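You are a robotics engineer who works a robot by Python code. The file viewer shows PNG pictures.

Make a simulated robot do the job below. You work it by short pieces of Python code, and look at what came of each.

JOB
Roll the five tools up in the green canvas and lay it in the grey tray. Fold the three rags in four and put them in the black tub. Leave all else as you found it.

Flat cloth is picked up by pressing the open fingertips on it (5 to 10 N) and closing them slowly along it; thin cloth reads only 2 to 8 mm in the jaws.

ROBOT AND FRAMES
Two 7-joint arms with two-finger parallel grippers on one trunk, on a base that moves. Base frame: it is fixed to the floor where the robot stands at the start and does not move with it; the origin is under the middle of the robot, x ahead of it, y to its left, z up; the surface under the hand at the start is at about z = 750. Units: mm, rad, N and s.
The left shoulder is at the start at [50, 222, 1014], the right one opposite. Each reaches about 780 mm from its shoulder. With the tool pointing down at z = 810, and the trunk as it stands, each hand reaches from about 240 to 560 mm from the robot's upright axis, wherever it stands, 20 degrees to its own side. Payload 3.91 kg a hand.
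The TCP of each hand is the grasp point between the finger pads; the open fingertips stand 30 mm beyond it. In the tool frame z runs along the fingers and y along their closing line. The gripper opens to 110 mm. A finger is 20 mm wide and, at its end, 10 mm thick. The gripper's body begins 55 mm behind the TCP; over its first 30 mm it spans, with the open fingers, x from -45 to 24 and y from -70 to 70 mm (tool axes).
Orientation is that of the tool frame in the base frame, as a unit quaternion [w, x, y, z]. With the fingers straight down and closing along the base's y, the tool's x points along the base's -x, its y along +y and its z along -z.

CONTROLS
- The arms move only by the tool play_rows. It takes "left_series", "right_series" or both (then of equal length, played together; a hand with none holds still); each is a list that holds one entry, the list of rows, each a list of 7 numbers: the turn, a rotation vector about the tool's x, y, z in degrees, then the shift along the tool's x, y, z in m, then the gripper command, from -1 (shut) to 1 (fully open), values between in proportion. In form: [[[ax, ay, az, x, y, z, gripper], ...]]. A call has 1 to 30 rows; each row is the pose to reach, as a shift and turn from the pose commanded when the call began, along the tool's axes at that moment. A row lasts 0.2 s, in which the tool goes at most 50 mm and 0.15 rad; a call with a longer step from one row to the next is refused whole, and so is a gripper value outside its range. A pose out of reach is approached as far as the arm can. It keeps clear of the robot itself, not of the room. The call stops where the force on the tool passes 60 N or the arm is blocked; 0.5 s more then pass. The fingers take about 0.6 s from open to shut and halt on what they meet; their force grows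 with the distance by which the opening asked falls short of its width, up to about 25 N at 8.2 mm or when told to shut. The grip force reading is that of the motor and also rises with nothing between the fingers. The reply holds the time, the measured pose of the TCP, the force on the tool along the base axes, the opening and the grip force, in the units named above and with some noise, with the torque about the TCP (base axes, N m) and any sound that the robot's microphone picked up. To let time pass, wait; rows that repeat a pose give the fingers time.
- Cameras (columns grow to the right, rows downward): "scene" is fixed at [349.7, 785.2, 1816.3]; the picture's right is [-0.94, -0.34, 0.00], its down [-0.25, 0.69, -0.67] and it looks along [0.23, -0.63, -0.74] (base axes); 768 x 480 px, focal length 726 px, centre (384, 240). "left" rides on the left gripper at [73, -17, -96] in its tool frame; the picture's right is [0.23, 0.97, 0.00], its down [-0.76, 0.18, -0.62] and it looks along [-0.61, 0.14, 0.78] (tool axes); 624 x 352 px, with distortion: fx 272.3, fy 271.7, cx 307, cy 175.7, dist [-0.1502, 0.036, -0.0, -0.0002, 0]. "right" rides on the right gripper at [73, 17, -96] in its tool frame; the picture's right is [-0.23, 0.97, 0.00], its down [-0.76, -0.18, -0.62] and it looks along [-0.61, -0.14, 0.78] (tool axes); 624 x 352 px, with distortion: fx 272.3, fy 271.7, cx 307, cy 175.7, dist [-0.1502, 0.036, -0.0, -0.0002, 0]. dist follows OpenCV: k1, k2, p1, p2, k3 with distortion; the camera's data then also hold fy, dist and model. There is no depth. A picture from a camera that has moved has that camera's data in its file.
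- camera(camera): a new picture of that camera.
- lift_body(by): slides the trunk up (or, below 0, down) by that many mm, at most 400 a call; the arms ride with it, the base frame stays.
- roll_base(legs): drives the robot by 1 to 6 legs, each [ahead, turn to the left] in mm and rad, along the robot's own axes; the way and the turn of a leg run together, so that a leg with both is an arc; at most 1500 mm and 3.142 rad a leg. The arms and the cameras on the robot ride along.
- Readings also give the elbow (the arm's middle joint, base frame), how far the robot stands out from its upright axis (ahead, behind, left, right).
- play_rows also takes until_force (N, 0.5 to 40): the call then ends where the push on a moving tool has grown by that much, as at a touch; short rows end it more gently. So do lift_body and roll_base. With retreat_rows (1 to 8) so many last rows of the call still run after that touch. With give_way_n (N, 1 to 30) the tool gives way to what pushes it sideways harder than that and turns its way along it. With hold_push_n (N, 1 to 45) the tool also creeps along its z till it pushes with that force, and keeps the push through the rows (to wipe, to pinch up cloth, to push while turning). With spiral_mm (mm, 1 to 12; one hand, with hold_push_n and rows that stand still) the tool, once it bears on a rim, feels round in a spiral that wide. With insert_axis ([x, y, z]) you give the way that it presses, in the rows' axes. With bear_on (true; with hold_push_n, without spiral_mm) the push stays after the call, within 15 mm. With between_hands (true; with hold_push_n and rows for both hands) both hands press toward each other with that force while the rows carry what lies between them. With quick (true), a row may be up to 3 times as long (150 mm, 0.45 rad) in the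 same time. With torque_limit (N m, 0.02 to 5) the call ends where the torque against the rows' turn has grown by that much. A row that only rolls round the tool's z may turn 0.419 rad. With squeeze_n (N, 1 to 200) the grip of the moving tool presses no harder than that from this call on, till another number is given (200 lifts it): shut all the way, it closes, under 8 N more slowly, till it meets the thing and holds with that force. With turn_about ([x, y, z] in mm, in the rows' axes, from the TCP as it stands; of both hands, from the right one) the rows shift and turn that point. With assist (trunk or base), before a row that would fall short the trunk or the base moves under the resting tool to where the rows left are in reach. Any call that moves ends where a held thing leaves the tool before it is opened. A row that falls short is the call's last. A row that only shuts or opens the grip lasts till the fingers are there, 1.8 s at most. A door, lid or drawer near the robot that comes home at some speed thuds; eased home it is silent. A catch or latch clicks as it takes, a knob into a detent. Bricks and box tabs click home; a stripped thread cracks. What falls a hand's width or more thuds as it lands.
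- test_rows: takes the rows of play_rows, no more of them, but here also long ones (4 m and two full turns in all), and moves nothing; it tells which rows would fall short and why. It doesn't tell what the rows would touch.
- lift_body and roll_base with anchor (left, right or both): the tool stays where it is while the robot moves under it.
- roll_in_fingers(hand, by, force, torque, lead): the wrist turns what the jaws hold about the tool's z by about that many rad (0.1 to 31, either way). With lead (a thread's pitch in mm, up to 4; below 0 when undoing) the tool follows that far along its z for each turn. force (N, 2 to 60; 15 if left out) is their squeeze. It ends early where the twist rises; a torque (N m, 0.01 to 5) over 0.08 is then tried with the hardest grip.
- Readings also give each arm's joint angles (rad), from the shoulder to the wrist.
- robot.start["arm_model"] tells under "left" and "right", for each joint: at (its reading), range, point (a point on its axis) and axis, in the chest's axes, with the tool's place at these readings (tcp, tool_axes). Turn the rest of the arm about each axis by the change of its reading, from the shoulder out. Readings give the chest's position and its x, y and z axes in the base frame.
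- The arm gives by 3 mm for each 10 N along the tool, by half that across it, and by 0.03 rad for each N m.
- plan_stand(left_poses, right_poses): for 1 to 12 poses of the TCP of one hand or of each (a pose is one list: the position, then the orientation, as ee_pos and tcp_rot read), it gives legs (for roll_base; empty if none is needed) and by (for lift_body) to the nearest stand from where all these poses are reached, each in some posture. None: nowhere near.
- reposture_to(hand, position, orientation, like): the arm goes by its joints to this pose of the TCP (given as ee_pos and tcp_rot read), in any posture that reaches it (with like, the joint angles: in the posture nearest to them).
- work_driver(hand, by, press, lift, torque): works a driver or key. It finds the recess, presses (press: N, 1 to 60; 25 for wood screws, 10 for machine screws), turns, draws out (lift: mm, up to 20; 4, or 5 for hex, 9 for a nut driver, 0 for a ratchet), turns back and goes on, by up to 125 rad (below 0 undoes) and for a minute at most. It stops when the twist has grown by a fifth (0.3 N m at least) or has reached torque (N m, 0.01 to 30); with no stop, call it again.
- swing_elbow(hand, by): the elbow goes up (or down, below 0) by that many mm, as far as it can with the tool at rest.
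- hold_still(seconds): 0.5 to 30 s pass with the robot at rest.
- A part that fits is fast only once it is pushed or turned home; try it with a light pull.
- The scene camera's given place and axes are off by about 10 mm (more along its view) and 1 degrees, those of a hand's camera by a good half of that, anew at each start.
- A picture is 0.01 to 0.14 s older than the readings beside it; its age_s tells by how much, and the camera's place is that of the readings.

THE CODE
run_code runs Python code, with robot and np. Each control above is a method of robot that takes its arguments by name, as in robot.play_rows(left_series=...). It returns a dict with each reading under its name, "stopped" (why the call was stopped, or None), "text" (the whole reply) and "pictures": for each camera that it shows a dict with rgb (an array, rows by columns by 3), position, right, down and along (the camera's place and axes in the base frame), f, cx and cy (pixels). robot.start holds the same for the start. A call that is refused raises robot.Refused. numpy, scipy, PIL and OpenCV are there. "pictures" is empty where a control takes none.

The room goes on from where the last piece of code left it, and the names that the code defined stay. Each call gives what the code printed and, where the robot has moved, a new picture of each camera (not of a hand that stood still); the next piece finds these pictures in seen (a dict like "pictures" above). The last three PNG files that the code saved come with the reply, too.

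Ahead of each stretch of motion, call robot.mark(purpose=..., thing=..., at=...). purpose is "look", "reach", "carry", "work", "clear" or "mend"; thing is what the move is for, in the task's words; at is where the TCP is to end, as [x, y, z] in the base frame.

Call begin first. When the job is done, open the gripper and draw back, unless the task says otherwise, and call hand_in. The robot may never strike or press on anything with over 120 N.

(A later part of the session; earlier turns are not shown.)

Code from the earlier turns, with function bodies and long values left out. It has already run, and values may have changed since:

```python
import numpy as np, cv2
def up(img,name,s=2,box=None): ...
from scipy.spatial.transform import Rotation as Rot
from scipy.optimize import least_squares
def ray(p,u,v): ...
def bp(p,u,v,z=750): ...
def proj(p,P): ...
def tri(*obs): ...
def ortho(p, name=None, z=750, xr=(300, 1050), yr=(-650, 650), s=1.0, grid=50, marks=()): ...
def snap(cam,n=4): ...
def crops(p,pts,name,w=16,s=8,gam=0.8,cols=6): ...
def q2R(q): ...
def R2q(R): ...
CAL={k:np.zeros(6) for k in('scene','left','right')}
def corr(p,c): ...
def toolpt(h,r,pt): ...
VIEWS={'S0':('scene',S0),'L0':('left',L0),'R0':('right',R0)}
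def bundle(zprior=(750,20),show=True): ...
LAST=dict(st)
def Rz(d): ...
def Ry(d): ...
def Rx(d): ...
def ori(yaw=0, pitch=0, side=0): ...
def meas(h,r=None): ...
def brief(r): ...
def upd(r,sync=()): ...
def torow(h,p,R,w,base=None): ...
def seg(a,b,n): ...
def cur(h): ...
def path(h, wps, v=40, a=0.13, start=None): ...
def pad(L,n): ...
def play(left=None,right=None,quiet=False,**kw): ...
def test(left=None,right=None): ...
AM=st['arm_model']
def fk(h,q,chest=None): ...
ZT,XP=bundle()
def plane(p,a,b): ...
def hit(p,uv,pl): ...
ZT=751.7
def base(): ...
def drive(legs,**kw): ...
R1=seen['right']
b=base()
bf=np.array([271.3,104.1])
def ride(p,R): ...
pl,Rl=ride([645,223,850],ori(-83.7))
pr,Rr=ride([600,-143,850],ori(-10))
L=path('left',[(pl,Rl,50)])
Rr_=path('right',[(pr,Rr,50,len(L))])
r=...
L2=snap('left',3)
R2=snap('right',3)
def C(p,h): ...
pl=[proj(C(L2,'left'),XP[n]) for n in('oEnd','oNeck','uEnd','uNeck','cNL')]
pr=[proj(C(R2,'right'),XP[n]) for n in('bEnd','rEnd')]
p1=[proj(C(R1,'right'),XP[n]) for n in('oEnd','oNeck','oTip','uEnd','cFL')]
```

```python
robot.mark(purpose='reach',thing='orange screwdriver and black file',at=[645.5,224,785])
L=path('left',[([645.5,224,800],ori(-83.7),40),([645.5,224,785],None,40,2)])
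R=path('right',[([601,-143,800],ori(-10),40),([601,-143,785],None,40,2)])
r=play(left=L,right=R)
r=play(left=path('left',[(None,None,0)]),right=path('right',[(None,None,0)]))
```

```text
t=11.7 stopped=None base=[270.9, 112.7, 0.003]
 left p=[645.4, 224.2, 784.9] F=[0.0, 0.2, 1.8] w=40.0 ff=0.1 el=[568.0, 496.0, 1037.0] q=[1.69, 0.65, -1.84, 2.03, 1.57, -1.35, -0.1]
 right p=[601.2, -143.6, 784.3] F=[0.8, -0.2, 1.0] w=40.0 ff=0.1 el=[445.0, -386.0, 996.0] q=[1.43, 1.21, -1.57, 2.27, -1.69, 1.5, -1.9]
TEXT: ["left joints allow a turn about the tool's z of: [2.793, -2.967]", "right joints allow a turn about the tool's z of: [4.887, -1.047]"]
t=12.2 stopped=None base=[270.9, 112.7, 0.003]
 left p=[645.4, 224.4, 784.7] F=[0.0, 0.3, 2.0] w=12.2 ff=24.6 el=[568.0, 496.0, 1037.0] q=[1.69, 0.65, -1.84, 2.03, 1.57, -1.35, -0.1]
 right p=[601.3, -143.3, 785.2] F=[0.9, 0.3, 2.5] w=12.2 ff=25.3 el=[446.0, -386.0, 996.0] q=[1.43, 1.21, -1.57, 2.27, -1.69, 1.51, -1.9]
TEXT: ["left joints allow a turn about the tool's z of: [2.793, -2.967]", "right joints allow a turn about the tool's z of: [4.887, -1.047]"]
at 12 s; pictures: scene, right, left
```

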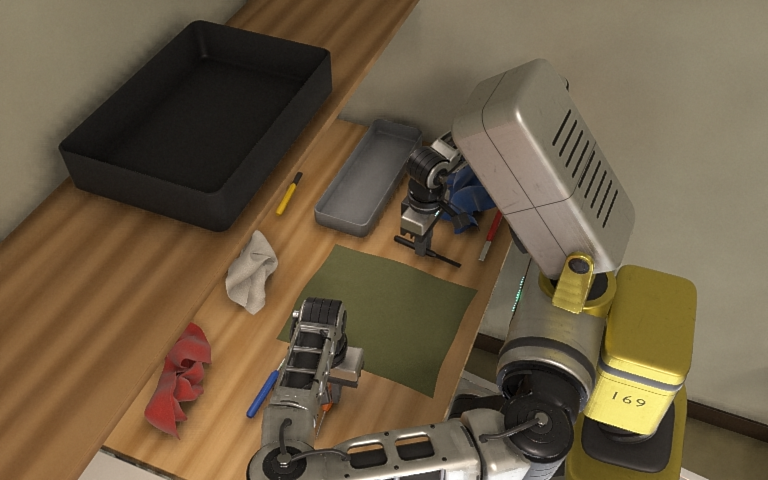

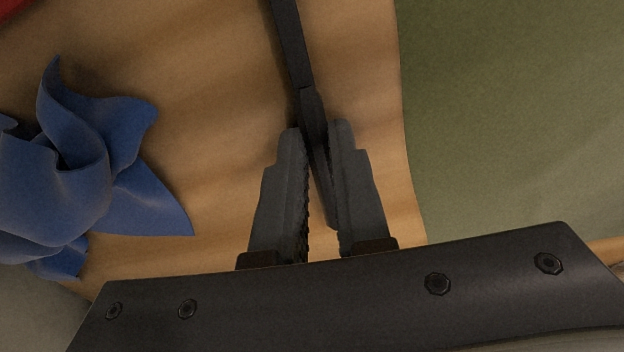

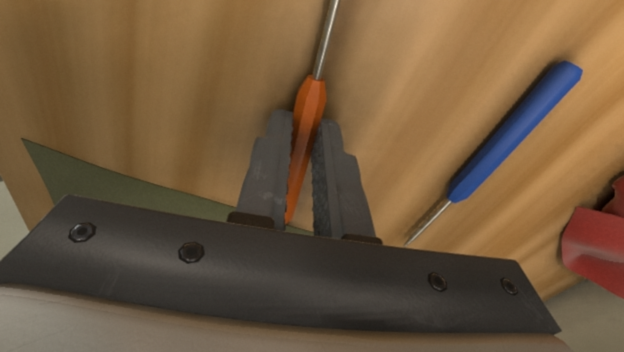

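```python
YC=-92.9
robot.mark(purpose='carry',thing='orange screwdriver onto the green canvas',at=[673,25,787])
L=path('left',[([647,212,808],None,0),([670,45,812],ori(YC),0),([673,25,800],None,0),([673,25,787],None,0,2)])
R=path('right',[([601,-143,810],None,0),([612,-150,815],ori(-75),0,len(L)-1)],a=0.148)
r=play(left=L,right=R)
r=play(left=path('left',[(None,None,22),(None,None,22)]))
robot.mark(purpose='carry',thing='black file onto the green canvas',at=[637,27,787])
L=path('left',[([673,27,815],None,24),([745,225,825],ori(-92.4),40),([751.5,238,815],None,40)])
R=path('right',[([614,-145,815],ori(-83),0,2),([635,5,812],ori(YC),0),([637,27,800],None,0),([637,27,787],None,0,2)])
r=play(left=L,right=R)
```

```text
t=14.6 stopped=None base=[270.9, 112.7, 0.003]
 left p=[673.1, 25.2, 787.2] F=[0.4, 1.0, 2.1] w=12.2 ff=24.9 el=[618.0, 304.0, 1031.0] q=[1.66, -0.02, -1.78, 1.44, 1.69, -1.38, -0.18]
 right p=[612.4, -150.3, 815.6] F=[1.0, -0.3, 0.8] w=12.2 ff=25.4 el=[446.0, -386.0, 1003.0] q=[1.51, 1.21, -1.52, 2.23, -1.58, 1.58, -0.81]
TEXT: ["left joints allow a turn about the tool's z of: [2.793, -3.142]", "right joints allow a turn about the tool's z of: [3.665, -2.094]"]
t=15.4 stopped=None base=[270.9, 112.7, 0.003]
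 left p=[673.2, 25.2, 787.0] F=[0.3, 1.1, 2.4] w=22.2 ff=0.0 el=[618.0, 304.0, 1031.0] q=[1.66, -0.02, -1.78, 1.44, 1.69, -1.38, -0.18]
 right p=[612.3, -150.3, 815.2] F=[1.1, -0.4, 0.7] w=12.2 ff=25.0 el=[446.0, -386.0, 1003.0] q=[1.51, 1.21, -1.52, 2.23, -1.58, 1.58, -0.81]
TEXT: ["left joints allow a turn about the tool's z of: [2.793, -3.142]"]
t=17.7 stopped=None base=[270.9, 112.7, 0.003]
 left p=[751.6, 238.5, 814.9] F=[2.7, -1.1, -0.5] w=40.5 ff=0.0 el=[583.0, 470.0, 1043.0] q=[1.72, 0.55, -1.79, 1.59, 1.7, -1.43, -0.6]
 right p=[637.6, 27.6, 786.6] F=[0.6, 0.1, 1.5] w=12.2 ff=24.6 el=[583.0, -256.0, 983.0] q=[1.48, 0.56, -1.57, 2.01, -1.66, 1.56, -0.08]
TEXT: ["left joints allow a turn about the tool's z of: [2.269, -3.665]", "right joints allow a turn about the tool's z of: [3.142, -2.793]"]
at 18 s; pictures: scene, right, left
```

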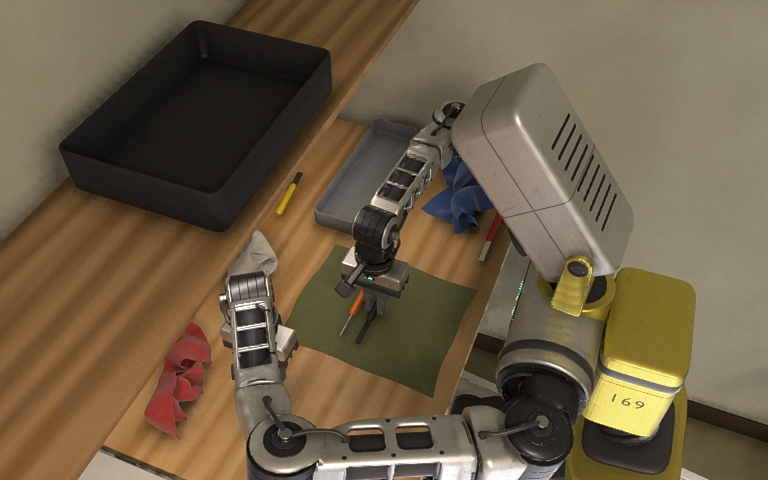

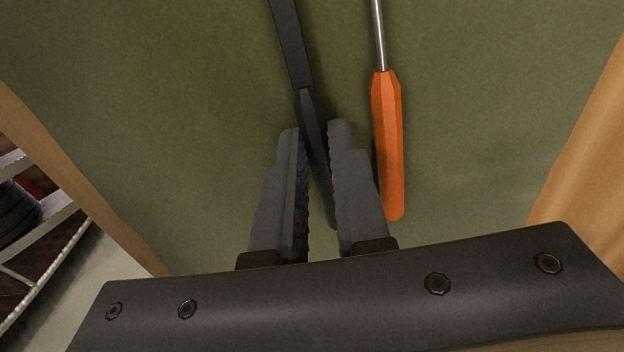

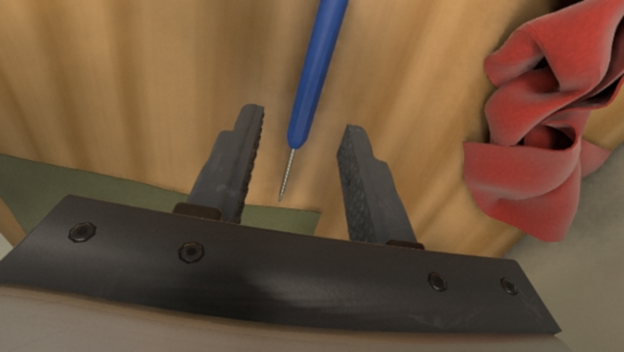

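```python
r=play(right=path('right',[(None,None,22),(None,None,22)]),quiet=True)
robot.mark(purpose='reach',thing='red chisel and blue screwdriver',at=[481.7,-236,810])
R=path('right',[([635,24,815],None,24),([500,-205,825],ori(-92.7),28),([481.7,-236,812],None,28)])
L=path('left',[([750.6,240,800],None,36,len(R)-3),([750.6,240,785],None,36,3)])
r=test(left=L,right=R)
if 'every row' in r['text']:
    r=play(left=L,right=R)
    R3=snap('right',2)
    crops(R3,[proj(C(R3,'right'),XP[n]) for n in('rEnd','rNeck','rTip')],'a.png',cols=3,w=24,s=6)
```

```text
TEXT: ["right joints allow a turn about the tool's z of: [3.142, -2.793]"]
right hand would fall short: row 7, 8, 9 (row 7: joint 4 at its end (1 is at the shoulder); short by 37.0 mm and 0.0 rad; the last pose is in reach with the trunk moved by -100.0 mm; with assist the robot looks for a place from which the rows are in reach)
at 18 s; pictures: scene, right
```

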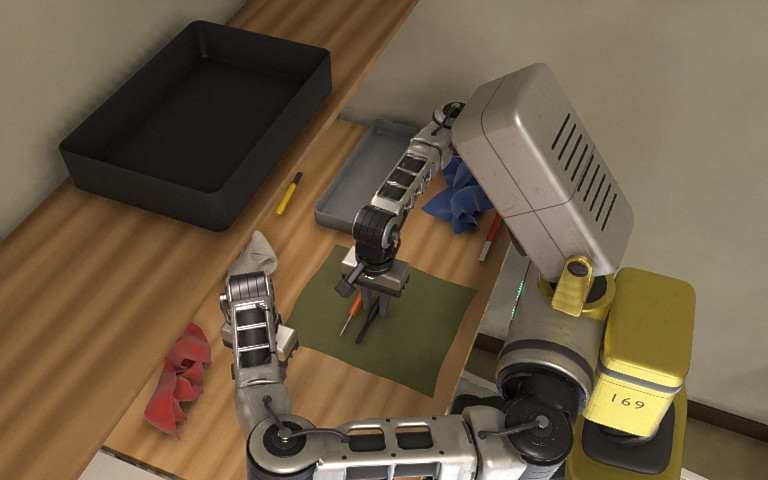

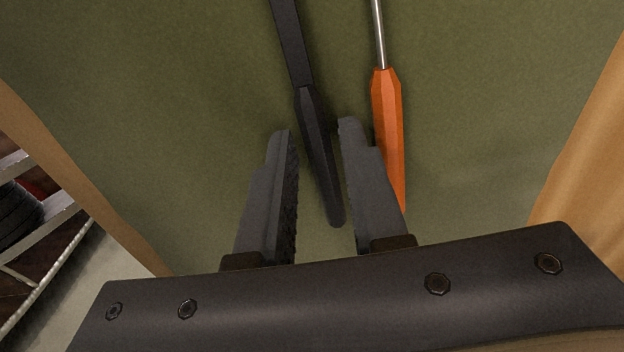

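```python
def ik(h,p,R,q0=None,ez=None,chest=None):
    q0=np.array(LAST[h+'_joint angles'] if q0 is None else q0,float);lo,hi=np.array(AM[h]['range']).T
    def f(q):
        a,B,pts=fk(h,q,chest);o=[*(a-p),*(200*Rot.from_matrix(B.T@R).as_rotvec()),*(0.5*(q-q0))]
        if ez is not None: o.append(0.05*(pts[3][2]-ez))
        return o
    s=least_squares(f,np.clip(q0,lo+.031,hi-.031),bounds=(lo+.03,hi-.03));a,B,pts=fk(h,s.x,chest)
    return s.x,np.linalg.norm(s.fun[:6]),pts
for q4 in(2.51,2.45,2.3,0.3,0.04):
    q=np.array(LAST['right_joint angles']);q[3]=q4;pts=fk('right',q)[2];print(q4,np.linalg.norm(pts[5]-pts[1]))
for side,pit in[(10,0),(15,0),(0,-8),(10,-5)]:
    q,e,pts=ik('right',np.array([481.7,-236,786]),ori(-92.7,pit,side));print(side,pit,q.round(2),round(e,1),pts[3].round())
    test(right=path('right',[([635,24,815],None,24),([520,-200,825],ori(-92.7,pit,side),28),([481.7,-240,812],None,28),([481.7,-236,787],None,28)]))
```

```text
2.51 220.15996747441477
2.45 236.36611372784
2.3 275.92824783189815
0.3 584.974783244604
0.04 586.2417452468634
10 0 [ 1.48  1.96 -1.67  2.48 -1.53  1.35 -1.02] 1.8 [ 228. -398. 1014.]
every row is in reach
15 0 [ 1.5   1.99 -1.69  2.45 -1.45  1.32 -1.11] 0.0 [ 218. -394. 1013.]
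every row is in reach
0 -8 [ 1.47  1.77 -1.64  2.48 -1.59  1.56 -0.81] 1.8 [ 282. -410. 1011.]
every row is in reach
10 -5 [ 1.47  1.9  -1.65  2.45 -1.49  1.42 -1.  ] 0.0 [ 246. -403. 1014.]
every row is in reach
at 18 s; pictures: scene
```

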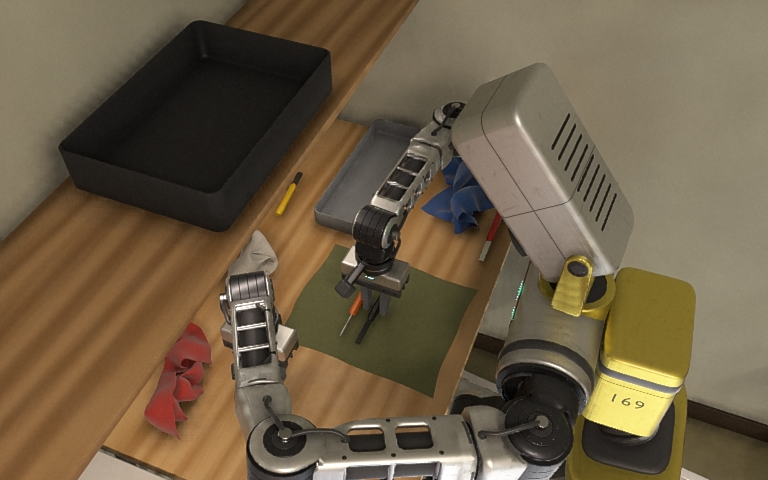

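```python
def T(tip,R): return np.array(tip,float)-30*R[:,2]
def tipof(h): p,R=meas(h);return p+30*R[:,2]
Rr=ori(-92.7,0,14)
robot.mark(purpose='reach',thing='red chisel and blue screwdriver',at=T([481.7,-235,757],Rr).tolist())
R=path('right',[([635,24,815],None,24),(T([520,-190,800],Rr),Rr,28),(T([481.7,-235,780],Rr),None,28)])
L=path('left',[([750.6,240,800],None,36,len(R)-3),([750.6,240,785],None,36,3)])
r=test(left=L,right=R)
if 'every row' in r['text']:
    r=play(left=L,right=R)
    R3=snap('right',2)
    crops(R3,[proj(C(R3,'right'),XP[n]) for n in('rEnd','rNeck','rTip')],'a.png',cols=3,w=24,s=6)
```

```text
every row is in reach
t=20.9 stopped=None base=[270.9, 112.7, 0.003]
 left p=[750.8, 240.3, 784.4] F=[1.6, 0.6, -0.1] w=37.5 ff=0.1 el=[584.0, 470.0, 1029.0] q=[1.66, 0.56, -1.81, 1.58, 1.65, -1.38, -0.6]
 right p=[481.8, -241.9, 808.9] F=[0.4, 1.6, 3.0] w=28.2 ff=0.1 el=[215.0, -393.0, 1027.0] q=[1.42, 2.01, -1.54, 2.45, -1.39, 1.35, -1.12]
TEXT: ["left joints allow a turn about the tool's z of: [2.269, -3.84]", "right joints allow a turn about the tool's z of: [4.189, -1.92]"]
at 21 s; pictures: scene, right, left, a.png
```

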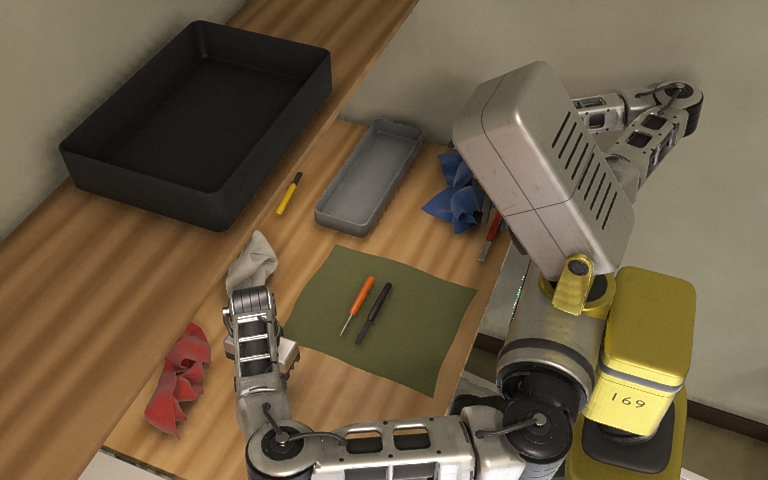

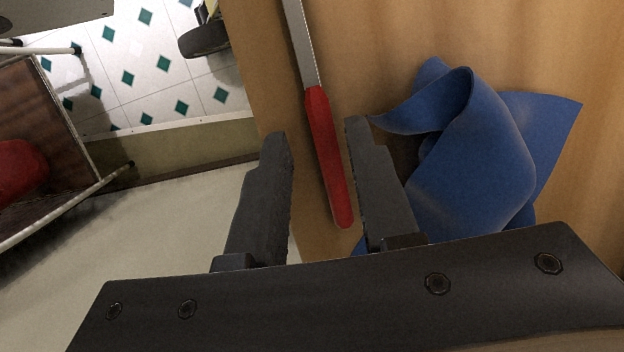

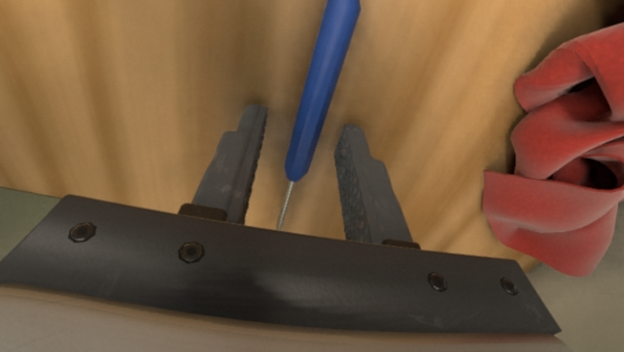

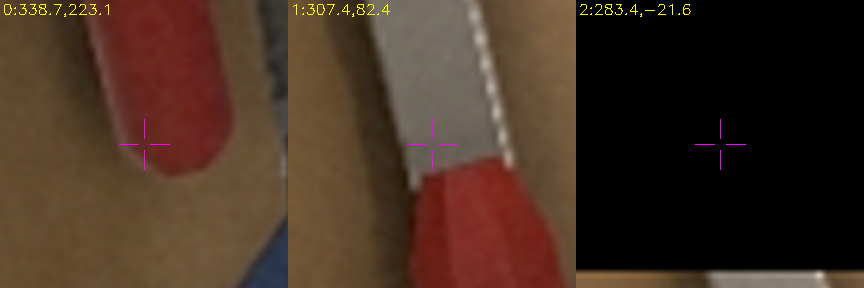

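```python
r=play(right=path('right',[(T([484,-236,757],Rr),None,28,2)]),quiet=True)
r=play(left=path('left',[(None,None,0)]),right=path('right',[(None,None,0)]))
Rr2=ori(YC,0,14)
robot.mark(purpose='carry',thing='red chisel onto the green canvas',at=T([655,27,768],Rr2).tolist())
R=path('right',[(T([482,-232,790],Rr),None,0),(T([530,-150,800],Rr),None,0),(T([650,18,795],Rr2),Rr2,0),(T([655,27,780],Rr2),None,0)])
L=path('left',[([750,240,815],None,0,2),([720,225,820],ori(YC),0,len(R)-2)])
r=play(left=L,right=R)
R4=snap('right',2)
ortho(C(R4,'right'),'a.png',z=ZT+8,xr=(580,740),yr=(-90,130),s=4,grid=20)
```

```text
TEXT: ["right joints allow a turn about the tool's z of: [4.014, -1.745]"]
t=22.3 stopped=None base=[270.9, 112.7, 0.003]
 left p=[750.8, 240.3, 785.0] F=[1.9, 0.6, -0.5] w=12.2 ff=24.7 el=[584.0, 470.0, 1029.0] q=[1.66, 0.56, -1.81, 1.58, 1.65, -1.38, -0.6]
 right p=[483.4, -242.7, 785.7] F=[-0.1, 0.7, 3.1] w=12.2 ff=25.0 el=[222.0, -395.0, 1029.0] q=[1.38, 1.99, -1.61, 2.43, -1.46, 1.27, -1.12]
TEXT: ["left joints allow a turn about the tool's z of: [2.269, -3.84]", "right joints allow a turn about the tool's z of: [4.014, -1.745]"]
t=25.0 stopped=None base=[270.9, 112.7, 0.003]
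 left p=[719.8, 225.3, 820.2] F=[0.5, 0.0, -0.5] w=12.2 ff=25.2 el=[579.0, 475.0, 1048.0] q=[1.74, 0.57, -1.78, 1.72, 1.69, -1.43, -0.49]
 right p=[655.6, 19.4, 809.5] F=[-0.1, -0.5, 1.8] w=12.2 ff=24.5 el=[556.0, -297.0, 982.0] q=[1.45, 0.72, -1.48, 2.02, -1.58, 1.38, -0.24]
TEXT: ["left joints allow a turn about the tool's z of: [2.443, -3.491]", "right joints allow a turn about the tool's z of: [3.142, -2.618]"]
at 25 s; pictures: scene, right, left, a.png
```

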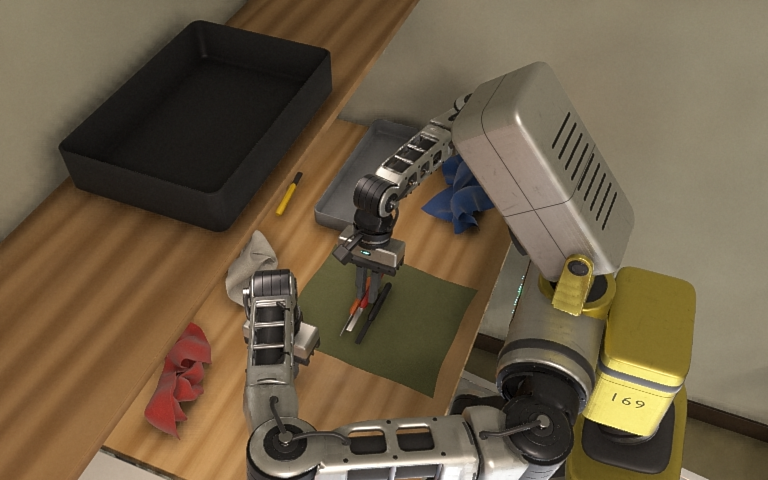

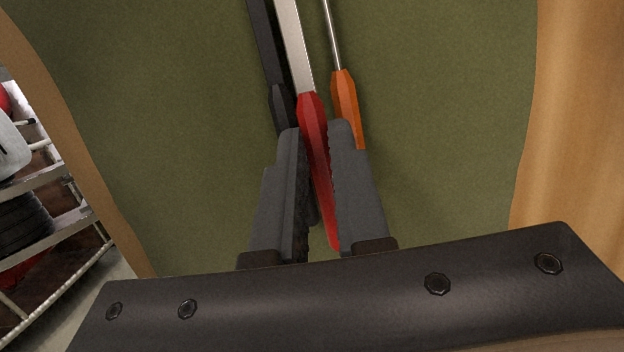

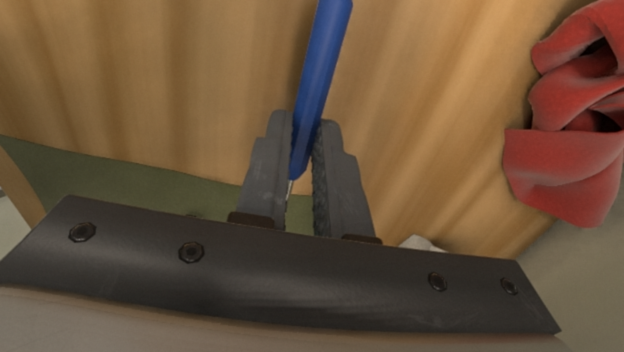

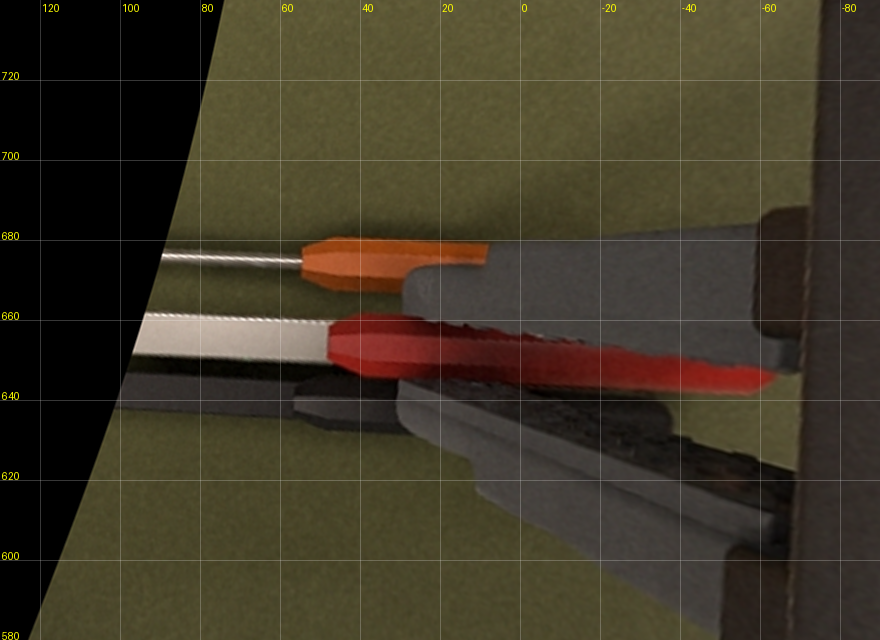

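```python
r=play(right=path('right',[(T([655.5,27,770.5],Rr2),None,0,2)]),quiet=True)
r=play(right=path('right',[(None,None,20),(None,None,20)]),quiet=True)
Ry_=ori(-84.5,9,0)
robot.mark(purpose='reach',thing='yellow tool',at=T([915,-193,790],Ry_).tolist())
R=path('right',[(T([657,22,795],Rr2),None,24),(T([730,-90,822],Ry_),None,30),(T([885,-180,822],Ry_),Ry_,34),(T([915,-193,790],Ry_),None,34)])
L=path('left',[([715,215,822],None,0,4),([668,50,825],None,0),([664.5,28,812],None,0,2)])
r=test(left=L,right=R)
if 'every row' in r['text']:
    r=play(left=L,right=R)
    L3=snap('left',2);R5=snap('right',2)
    ortho(C(L3,'left'),'a.png',z=ZT+8,xr=(580,740),yr=(-90,130),s=4,grid=20)
    ortho(C(R5,'right'),'b.png',z=ZT+7,xr=(830,990),yr=(-310,-90),s=4,grid=20)
```

```text
TEXT: ["right joints allow a turn about the tool's z of: [3.142, -2.618]"]
TEXT: ["right joints allow a turn about the tool's z of: [3.142, -2.618]"]
every row is in reach
t=29.2 stopped=None base=[270.9, 112.7, 0.003]
 left p=[664.5, 27.7, 811.8] F=[0.9, 0.7, 0.0] w=12.2 ff=25.0 el=[617.0, 309.0, 1046.0] q=[1.7, -0.0, -1.74, 1.49, 1.72, -1.41, -0.14]
 right p=[910.3, -194.0, 819.4] F=[0.5, 1.2, 2.7] w=34.2 ff=0.0 el=[596.0, -233.0, 1002.0] q=[1.54, 0.48, -1.49, 0.68, -1.67, 1.44, -1.46]
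TEXT: ["left joints allow a turn about the tool's z of: [2.793, -3.491]", "right joints allow a turn about the tool's z of: [4.363, -1.396]"]
at 29 s; pictures: scene, right, left, a.png, b.png
```

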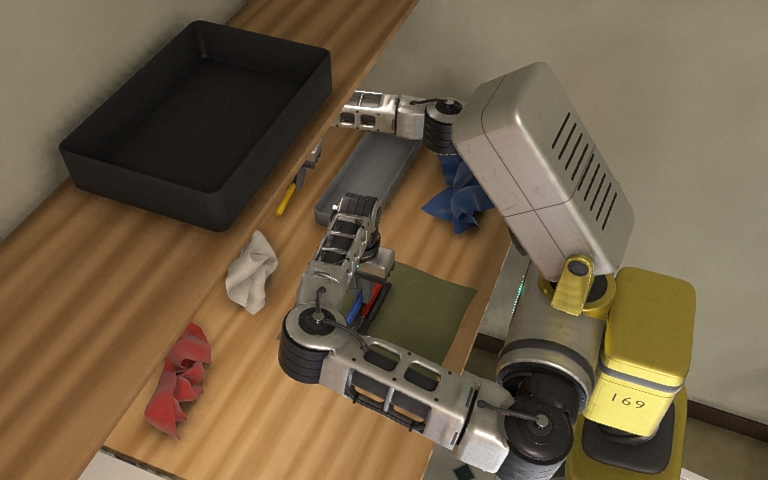

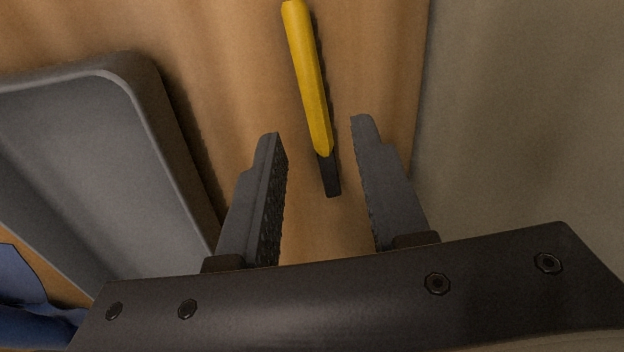

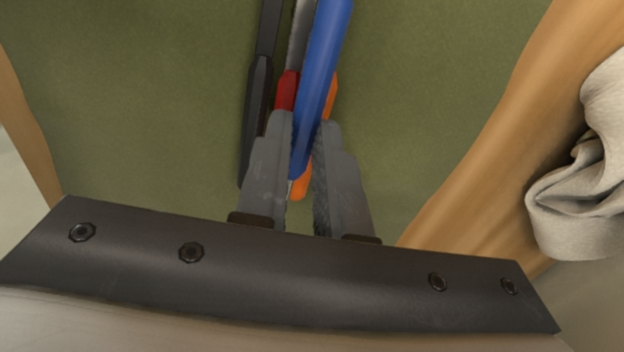

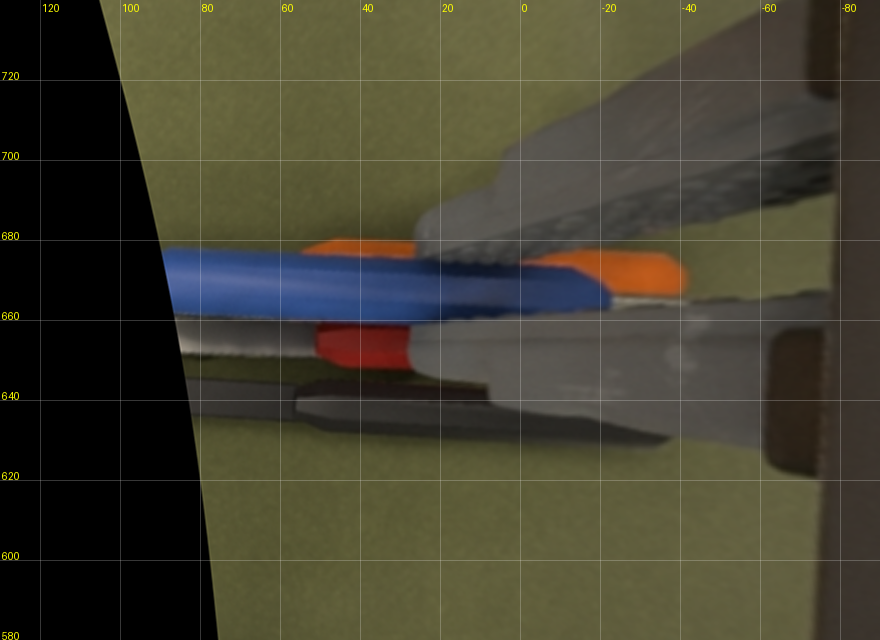

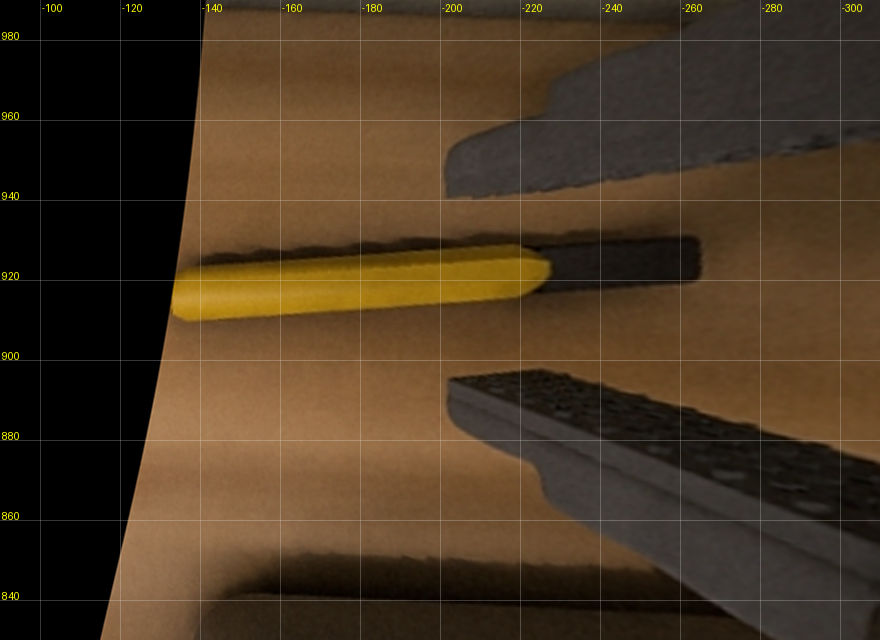

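```python
Ry_=ori(-86,9,0)
robot.mark(purpose='carry',thing='blue screwdriver onto the green canvas',at=[664,28,799])
r=play(left=path('left',[([664,28,799.5],None,0,3)]),right=path('right',[(T([919.5,-193,768],Ry_),Ry_,28),(T([920,-193,757],Ry_),None,28,2)]),quiet=True)
r=play(left=path('left',[(None,None,20,2)]),right=path('right',[(None,None,0)]))
Ry2=ori(YC,9,0)
robot.mark(purpose='carry',thing='yellow tool onto the green canvas',at=T([646,27,772],Ry2).tolist())
L=path('left',[([665,32,822],None,26),([740,175,825],None,40)])
R=path('right',[(T([917,-190,795],Ry_),None,0),(T([895,-175,818],Ry_),None,0),(T([720,-60,818],Ry2),Ry2,0),(T([652,18,797],Ry2),None,0),(T([646,27,784],Ry2),None,0)])
r=test(left=L,right=R)
if 'every row' in r['text']:
    r=play(left=L,right=R)
    R5=snap('right',2)
    ortho(C(R5,'right'),'b.png',z=ZT+12,xr=(580,740),yr=(-90,130),s=4,grid=20)
```

```text
TEXT: ["left joints allow a turn about the tool's z of: [2.793, -3.142]", "right joints allow a turn about the tool's z of: [4.363, -1.396]"]
t=31.1 stopped=None base=[270.9, 112.7, 0.003]
 left p=[664.9, 27.7, 799.0] F=[0.1, 3.0, -0.5] w=19.8 ff=0.0 el=[618.0, 309.0, 1038.0] q=[1.68, -0.0, -1.76, 1.49, 1.7, -1.39, -0.14]
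 right p=[915.2, -193.6, 786.0] F=[1.3, 1.0, 1.3] w=12.5 ff=24.4 el=[598.0, -224.0, 987.0] q=[1.48, 0.44, -1.49, 0.62, -1.68, 1.38, -1.46]
TEXT: ["left joints allow a turn about the tool's z of: [2.793, -3.142]", "right joints allow a turn about the tool's z of: [4.363, -1.396]"]
every row is in reach
t=34.0 stopped=None base=[270.9, 112.7, 0.003]
 left p=[740.2, 174.9, 825.0] F=[0.0, 1.7, 0.2] w=39.8 ff=0.1 el=[602.0, 425.0, 1048.0] q=[1.72, 0.39, -1.76, 1.55, 1.71, -1.45, -0.48]
 right p=[641.3, 27.1, 813.7] F=[0.8, 1.3, 1.8] w=12.5 ff=25.2 el=[582.0, -260.0, 997.0] q=[1.52, 0.58, -1.55, 2.11, -1.77, 1.58, 0.02]
TEXT: ["left joints allow a turn about the tool's z of: [2.443, -3.491]", "right joints allow a turn about the tool's z of: [3.142, -2.967]"]
at 34 s; pictures: scene, right, left, b.png
```

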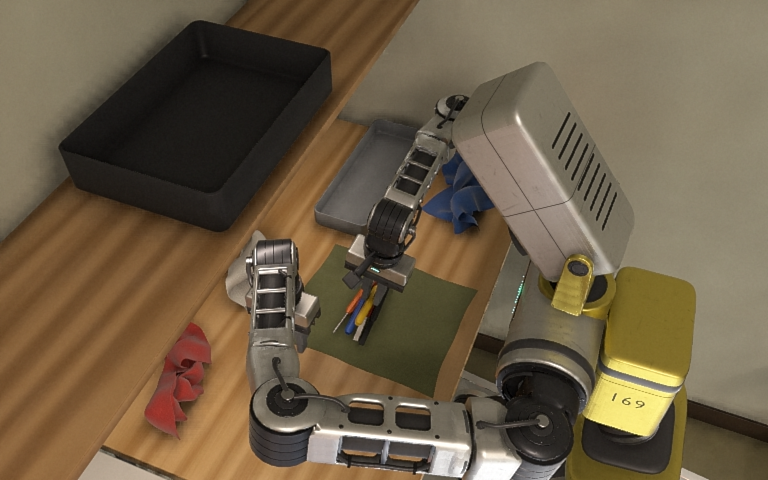

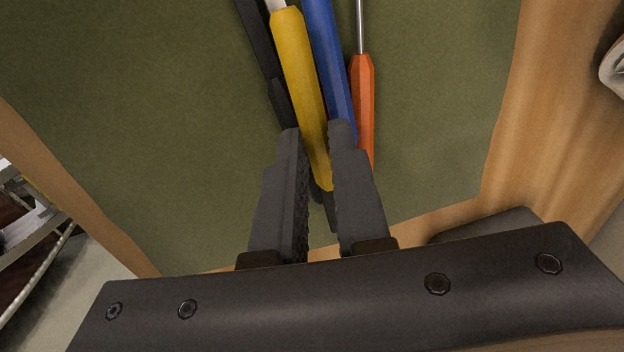

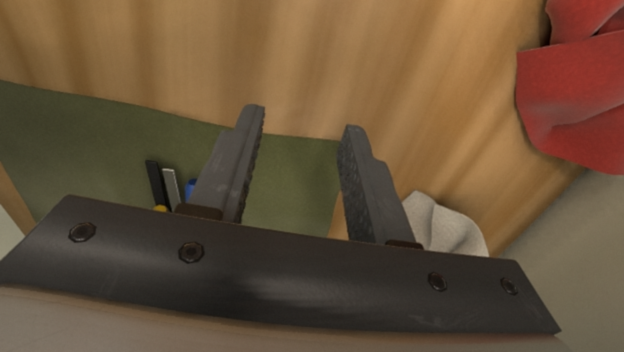

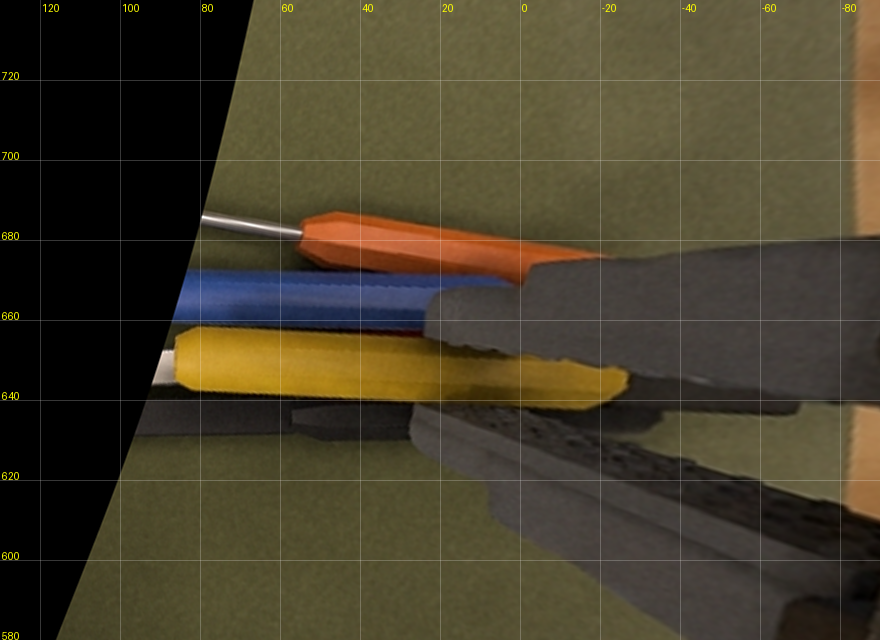

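```python
r=play(right=path('right',[(T([656,26,781],Ry2),None,0),(T([656,26,774],Ry2),None,0,2)]),quiet=True)
r=play(right=path('right',[(None,None,20,2)]),quiet=True)
Rc=ori(YC)
robot.mark(purpose='reach',thing='far edge of the green canvas',at=[752,25,782])
R=path('right',[(T([657,24,798],Ry2),None,26),([730,-50,822],Rc,40),([742,-55,800],Rc,40)])
L=path('left',[([748,130,820],Rc,40,len(R)-1),([752,106,800],None,40)])
r=test(left=L,right=R)
if 'every row' in r['text']:
    r=play(left=L,right=R)
    R5=snap('right',2);L5=snap('left',2)
    ortho(C(R5,'right'),'b.png',z=ZT+1,xr=(600,820),yr=(-130,170),s=3,grid=20)
    ortho(C(L5,'left'),'a.png',z=ZT+1,xr=(600,820),yr=(-130,170),s=3,grid=20)
```

```text
TEXT: ["right joints allow a turn about the tool's z of: [3.142, -2.967]"]
TEXT: ["right joints allow a turn about the tool's z of: [3.142, -2.967]"]
every row is in reach
t=37.2 stopped=None base=[270.9, 112.7, 0.003]
 left p=[751.9, 106.0, 799.6] F=[1.3, 1.4, -0.3] w=39.8 ff=0.1 el=[618.0, 357.0, 1032.0] q=[1.66, 0.16, -1.77, 1.32, 1.7, -1.42, -0.47]
 right p=[742.8, -55.8, 799.8] F=[0.0, 1.5, 1.1] w=39.8 ff=0.0 el=[567.0, -284.0, 990.0] q=[1.49, 0.67, -1.52, 1.65, -1.63, 1.58, -0.54]
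TEXT: ["left joints allow a turn about the tool's z of: [2.443, -3.491]", "right joints allow a turn about the tool's z of: [3.491, -2.443]"]
at 37 s; pictures: scene, right, left, b.png, a.png
```

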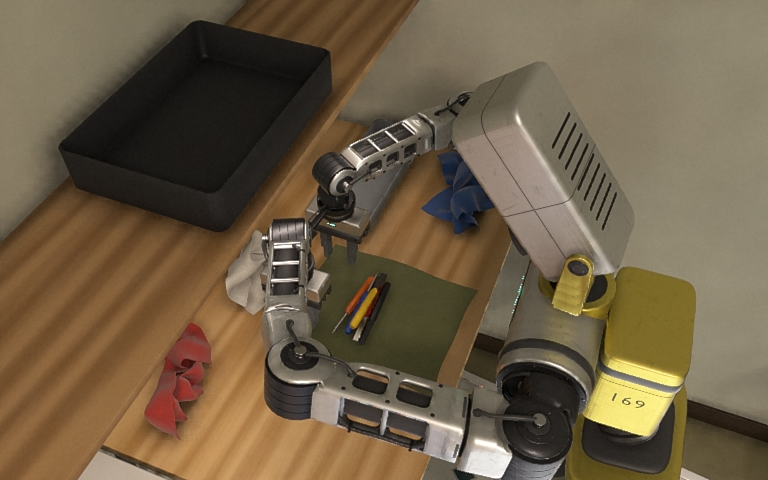

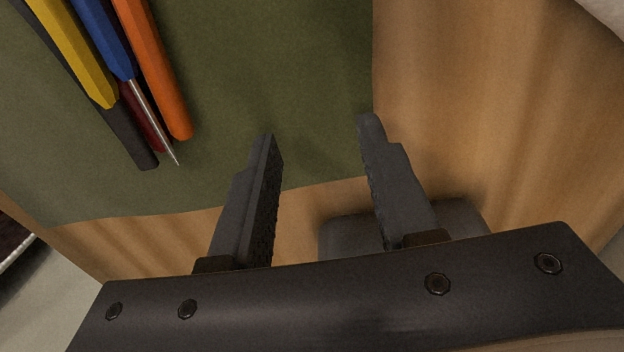

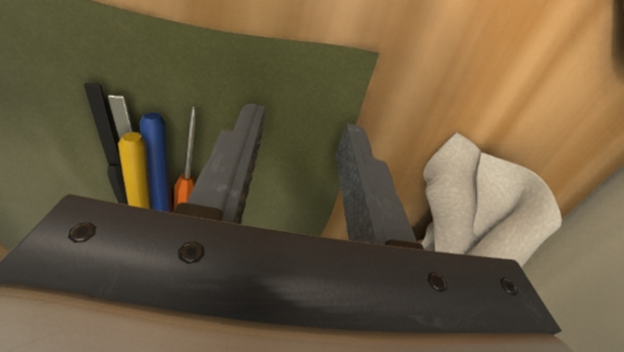

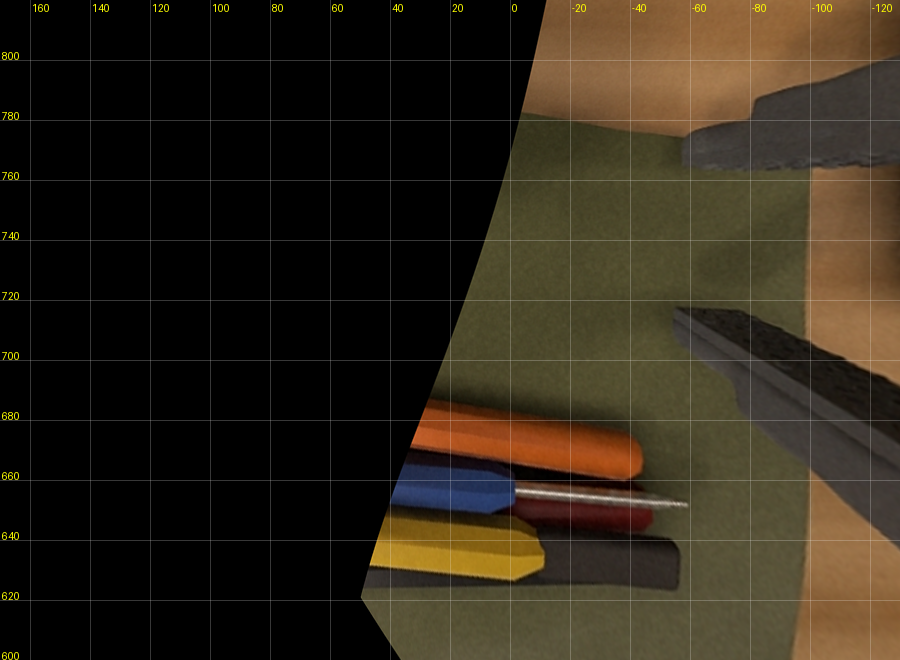

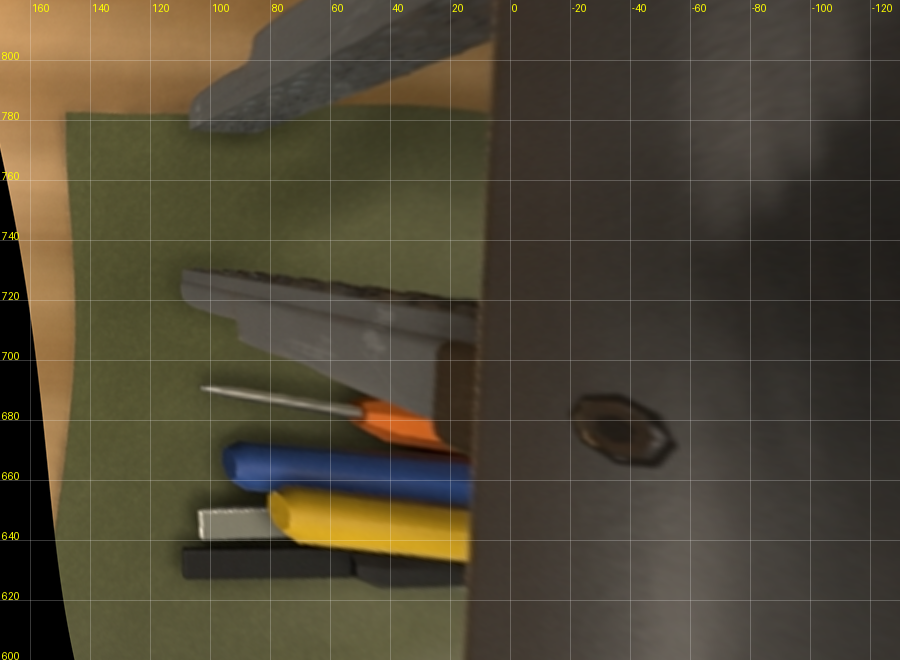

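```python
robot.mark(purpose='reach',thing='far edge of the green canvas',at=[752,25,782])
r=play(left=path('left',[([753,106,785],None,40,2)]),right=path('right',[([746,-55,785],None,40,2)]),quiet=True)
L=path('left',[(None,None,40,4),(None,None,0,9),(None,None,0,2)]);R=path('right',[(None,None,40,4),(None,None,0,9),(None,None,0,2)])
r=play(left=L,right=R,hold_push_n=7)
```

```text
TEXT: ["left joints allow a turn about the tool's z of: [2.443, -3.491]", "right joints allow a turn about the tool's z of: [3.491, -2.443]"]
t=51.1 stopped=None base=[270.9, 112.7, 0.003]
 left p=[753.6, 105.7, 781.3] F=[-0.2, 1.9, 7.2] w=3.5 ff=3.1 el=[618.0, 357.0, 1019.0] q=[1.62, 0.16, -1.77, 1.32, 1.66, -1.39, -0.47]
 right p=[746.4, -54.8, 781.2] F=[1.0, 1.8, 7.2] w=2.0 ff=25.7 el=[567.0, -282.0, 981.0] q=[1.45, 0.66, -1.53, 1.63, -1.66, 1.54, -0.55]
TEXT: ["left joints allow a turn about the tool's z of: [2.443, -3.491]", "right joints allow a turn about the tool's z of: [3.491, -2.443]"]
at 51 s; pictures: scene, right, left
```

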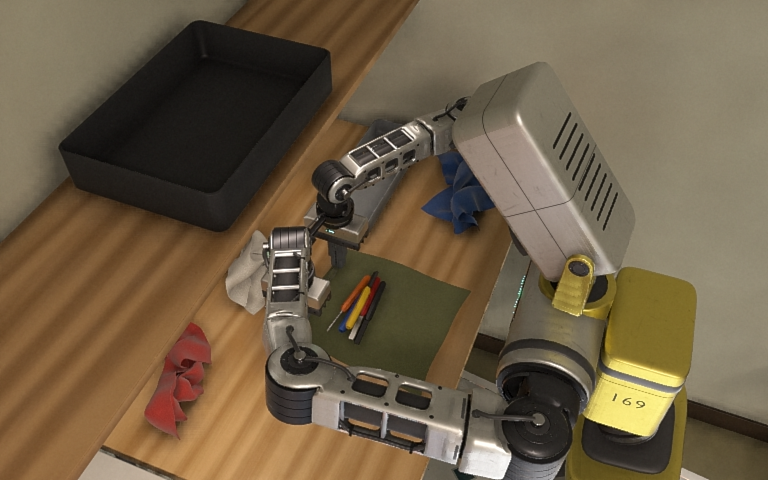

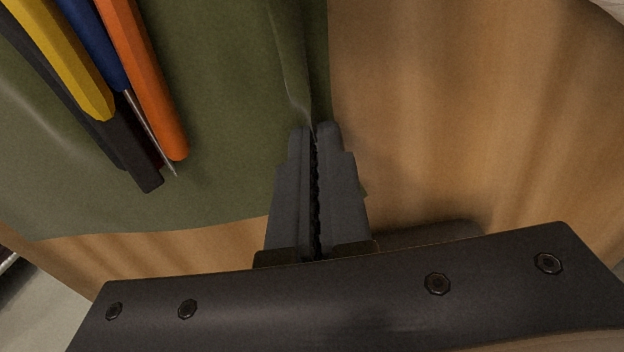

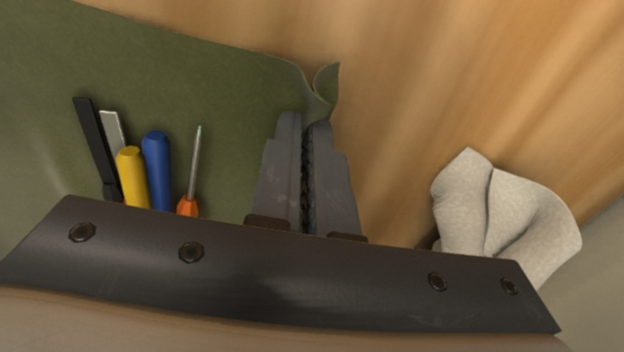

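```python
R5=snap('right',2);L5=snap('left',2);S5=snap('scene',3)
ortho(C(R5,'right'),'b.png',z=ZT+7,xr=(600,820),yr=(-130,170),s=3,grid=20)
ortho(C(L5,'left'),'a.png',z=ZT+7,xr=(600,820),yr=(-130,170),s=3,grid=20)
up(L5['rgb'],'c.png',6,(240,40,380,160))
print(r['text'])
print(robot.camera(camera='left')['text'])
```

```text
t: 51.1
left_ee_pos: [753.6, 105.7, 781.3]
left_tcp_rot: [0.003, 0.724, 0.69, 0.001]
left_contact_force: [-0.2, 1.9, 7.2]
left_mean force: [0.26, 1.5, 6.83]
left_ft_torque: [-0.48, -0.16, 0.11]
left_width: 3.5
left_finger_force: 3.1
left_joint angles: [1.618, 0.155, -1.773, 1.316, 1.663, -1.389, -0.473]
left_elbow: [618.0, 357.0, 1019.0]
right_ee_pos: [746.4, -54.8, 781.2]
right_tcp_rot: [-0.001, 0.725, 0.688, 0.003]
right_contact_force: [1.0, 1.8, 7.2]
right_mean force: [0.88, 1.1, 6.61]
right_ft_torque: [-0.01, 0.08, 0.04]
right_width: 2.0
right_finger_force: 25.7
right_joint angles: [1.454, 0.661, -1.534, 1.63, -1.663, 1.536, -0.55]
right_elbow: [567.0, -282.0, 981.0]
left joints allow a turn about the tool's z of: [2.443, -3.491]
right joints allow a turn about the tool's z of: [3.491, -2.443]
trunk travel left (down, up): [-251.0, 231.0]
robot x, y, heading: [270.9, 112.7, 0.003]
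stands out: [540.0, 290.0, 320.0, 450.0]
chest position: [270.9, 107.7, 1009.4]
chest axes: [[1.0, 0.0004, 0.0012], [-0.0004, 1.0, -0.0002], [-0.0012, 0.0002, 1.0]]
taken
at 51 s; pictures: b.png, a.png, c.png
```

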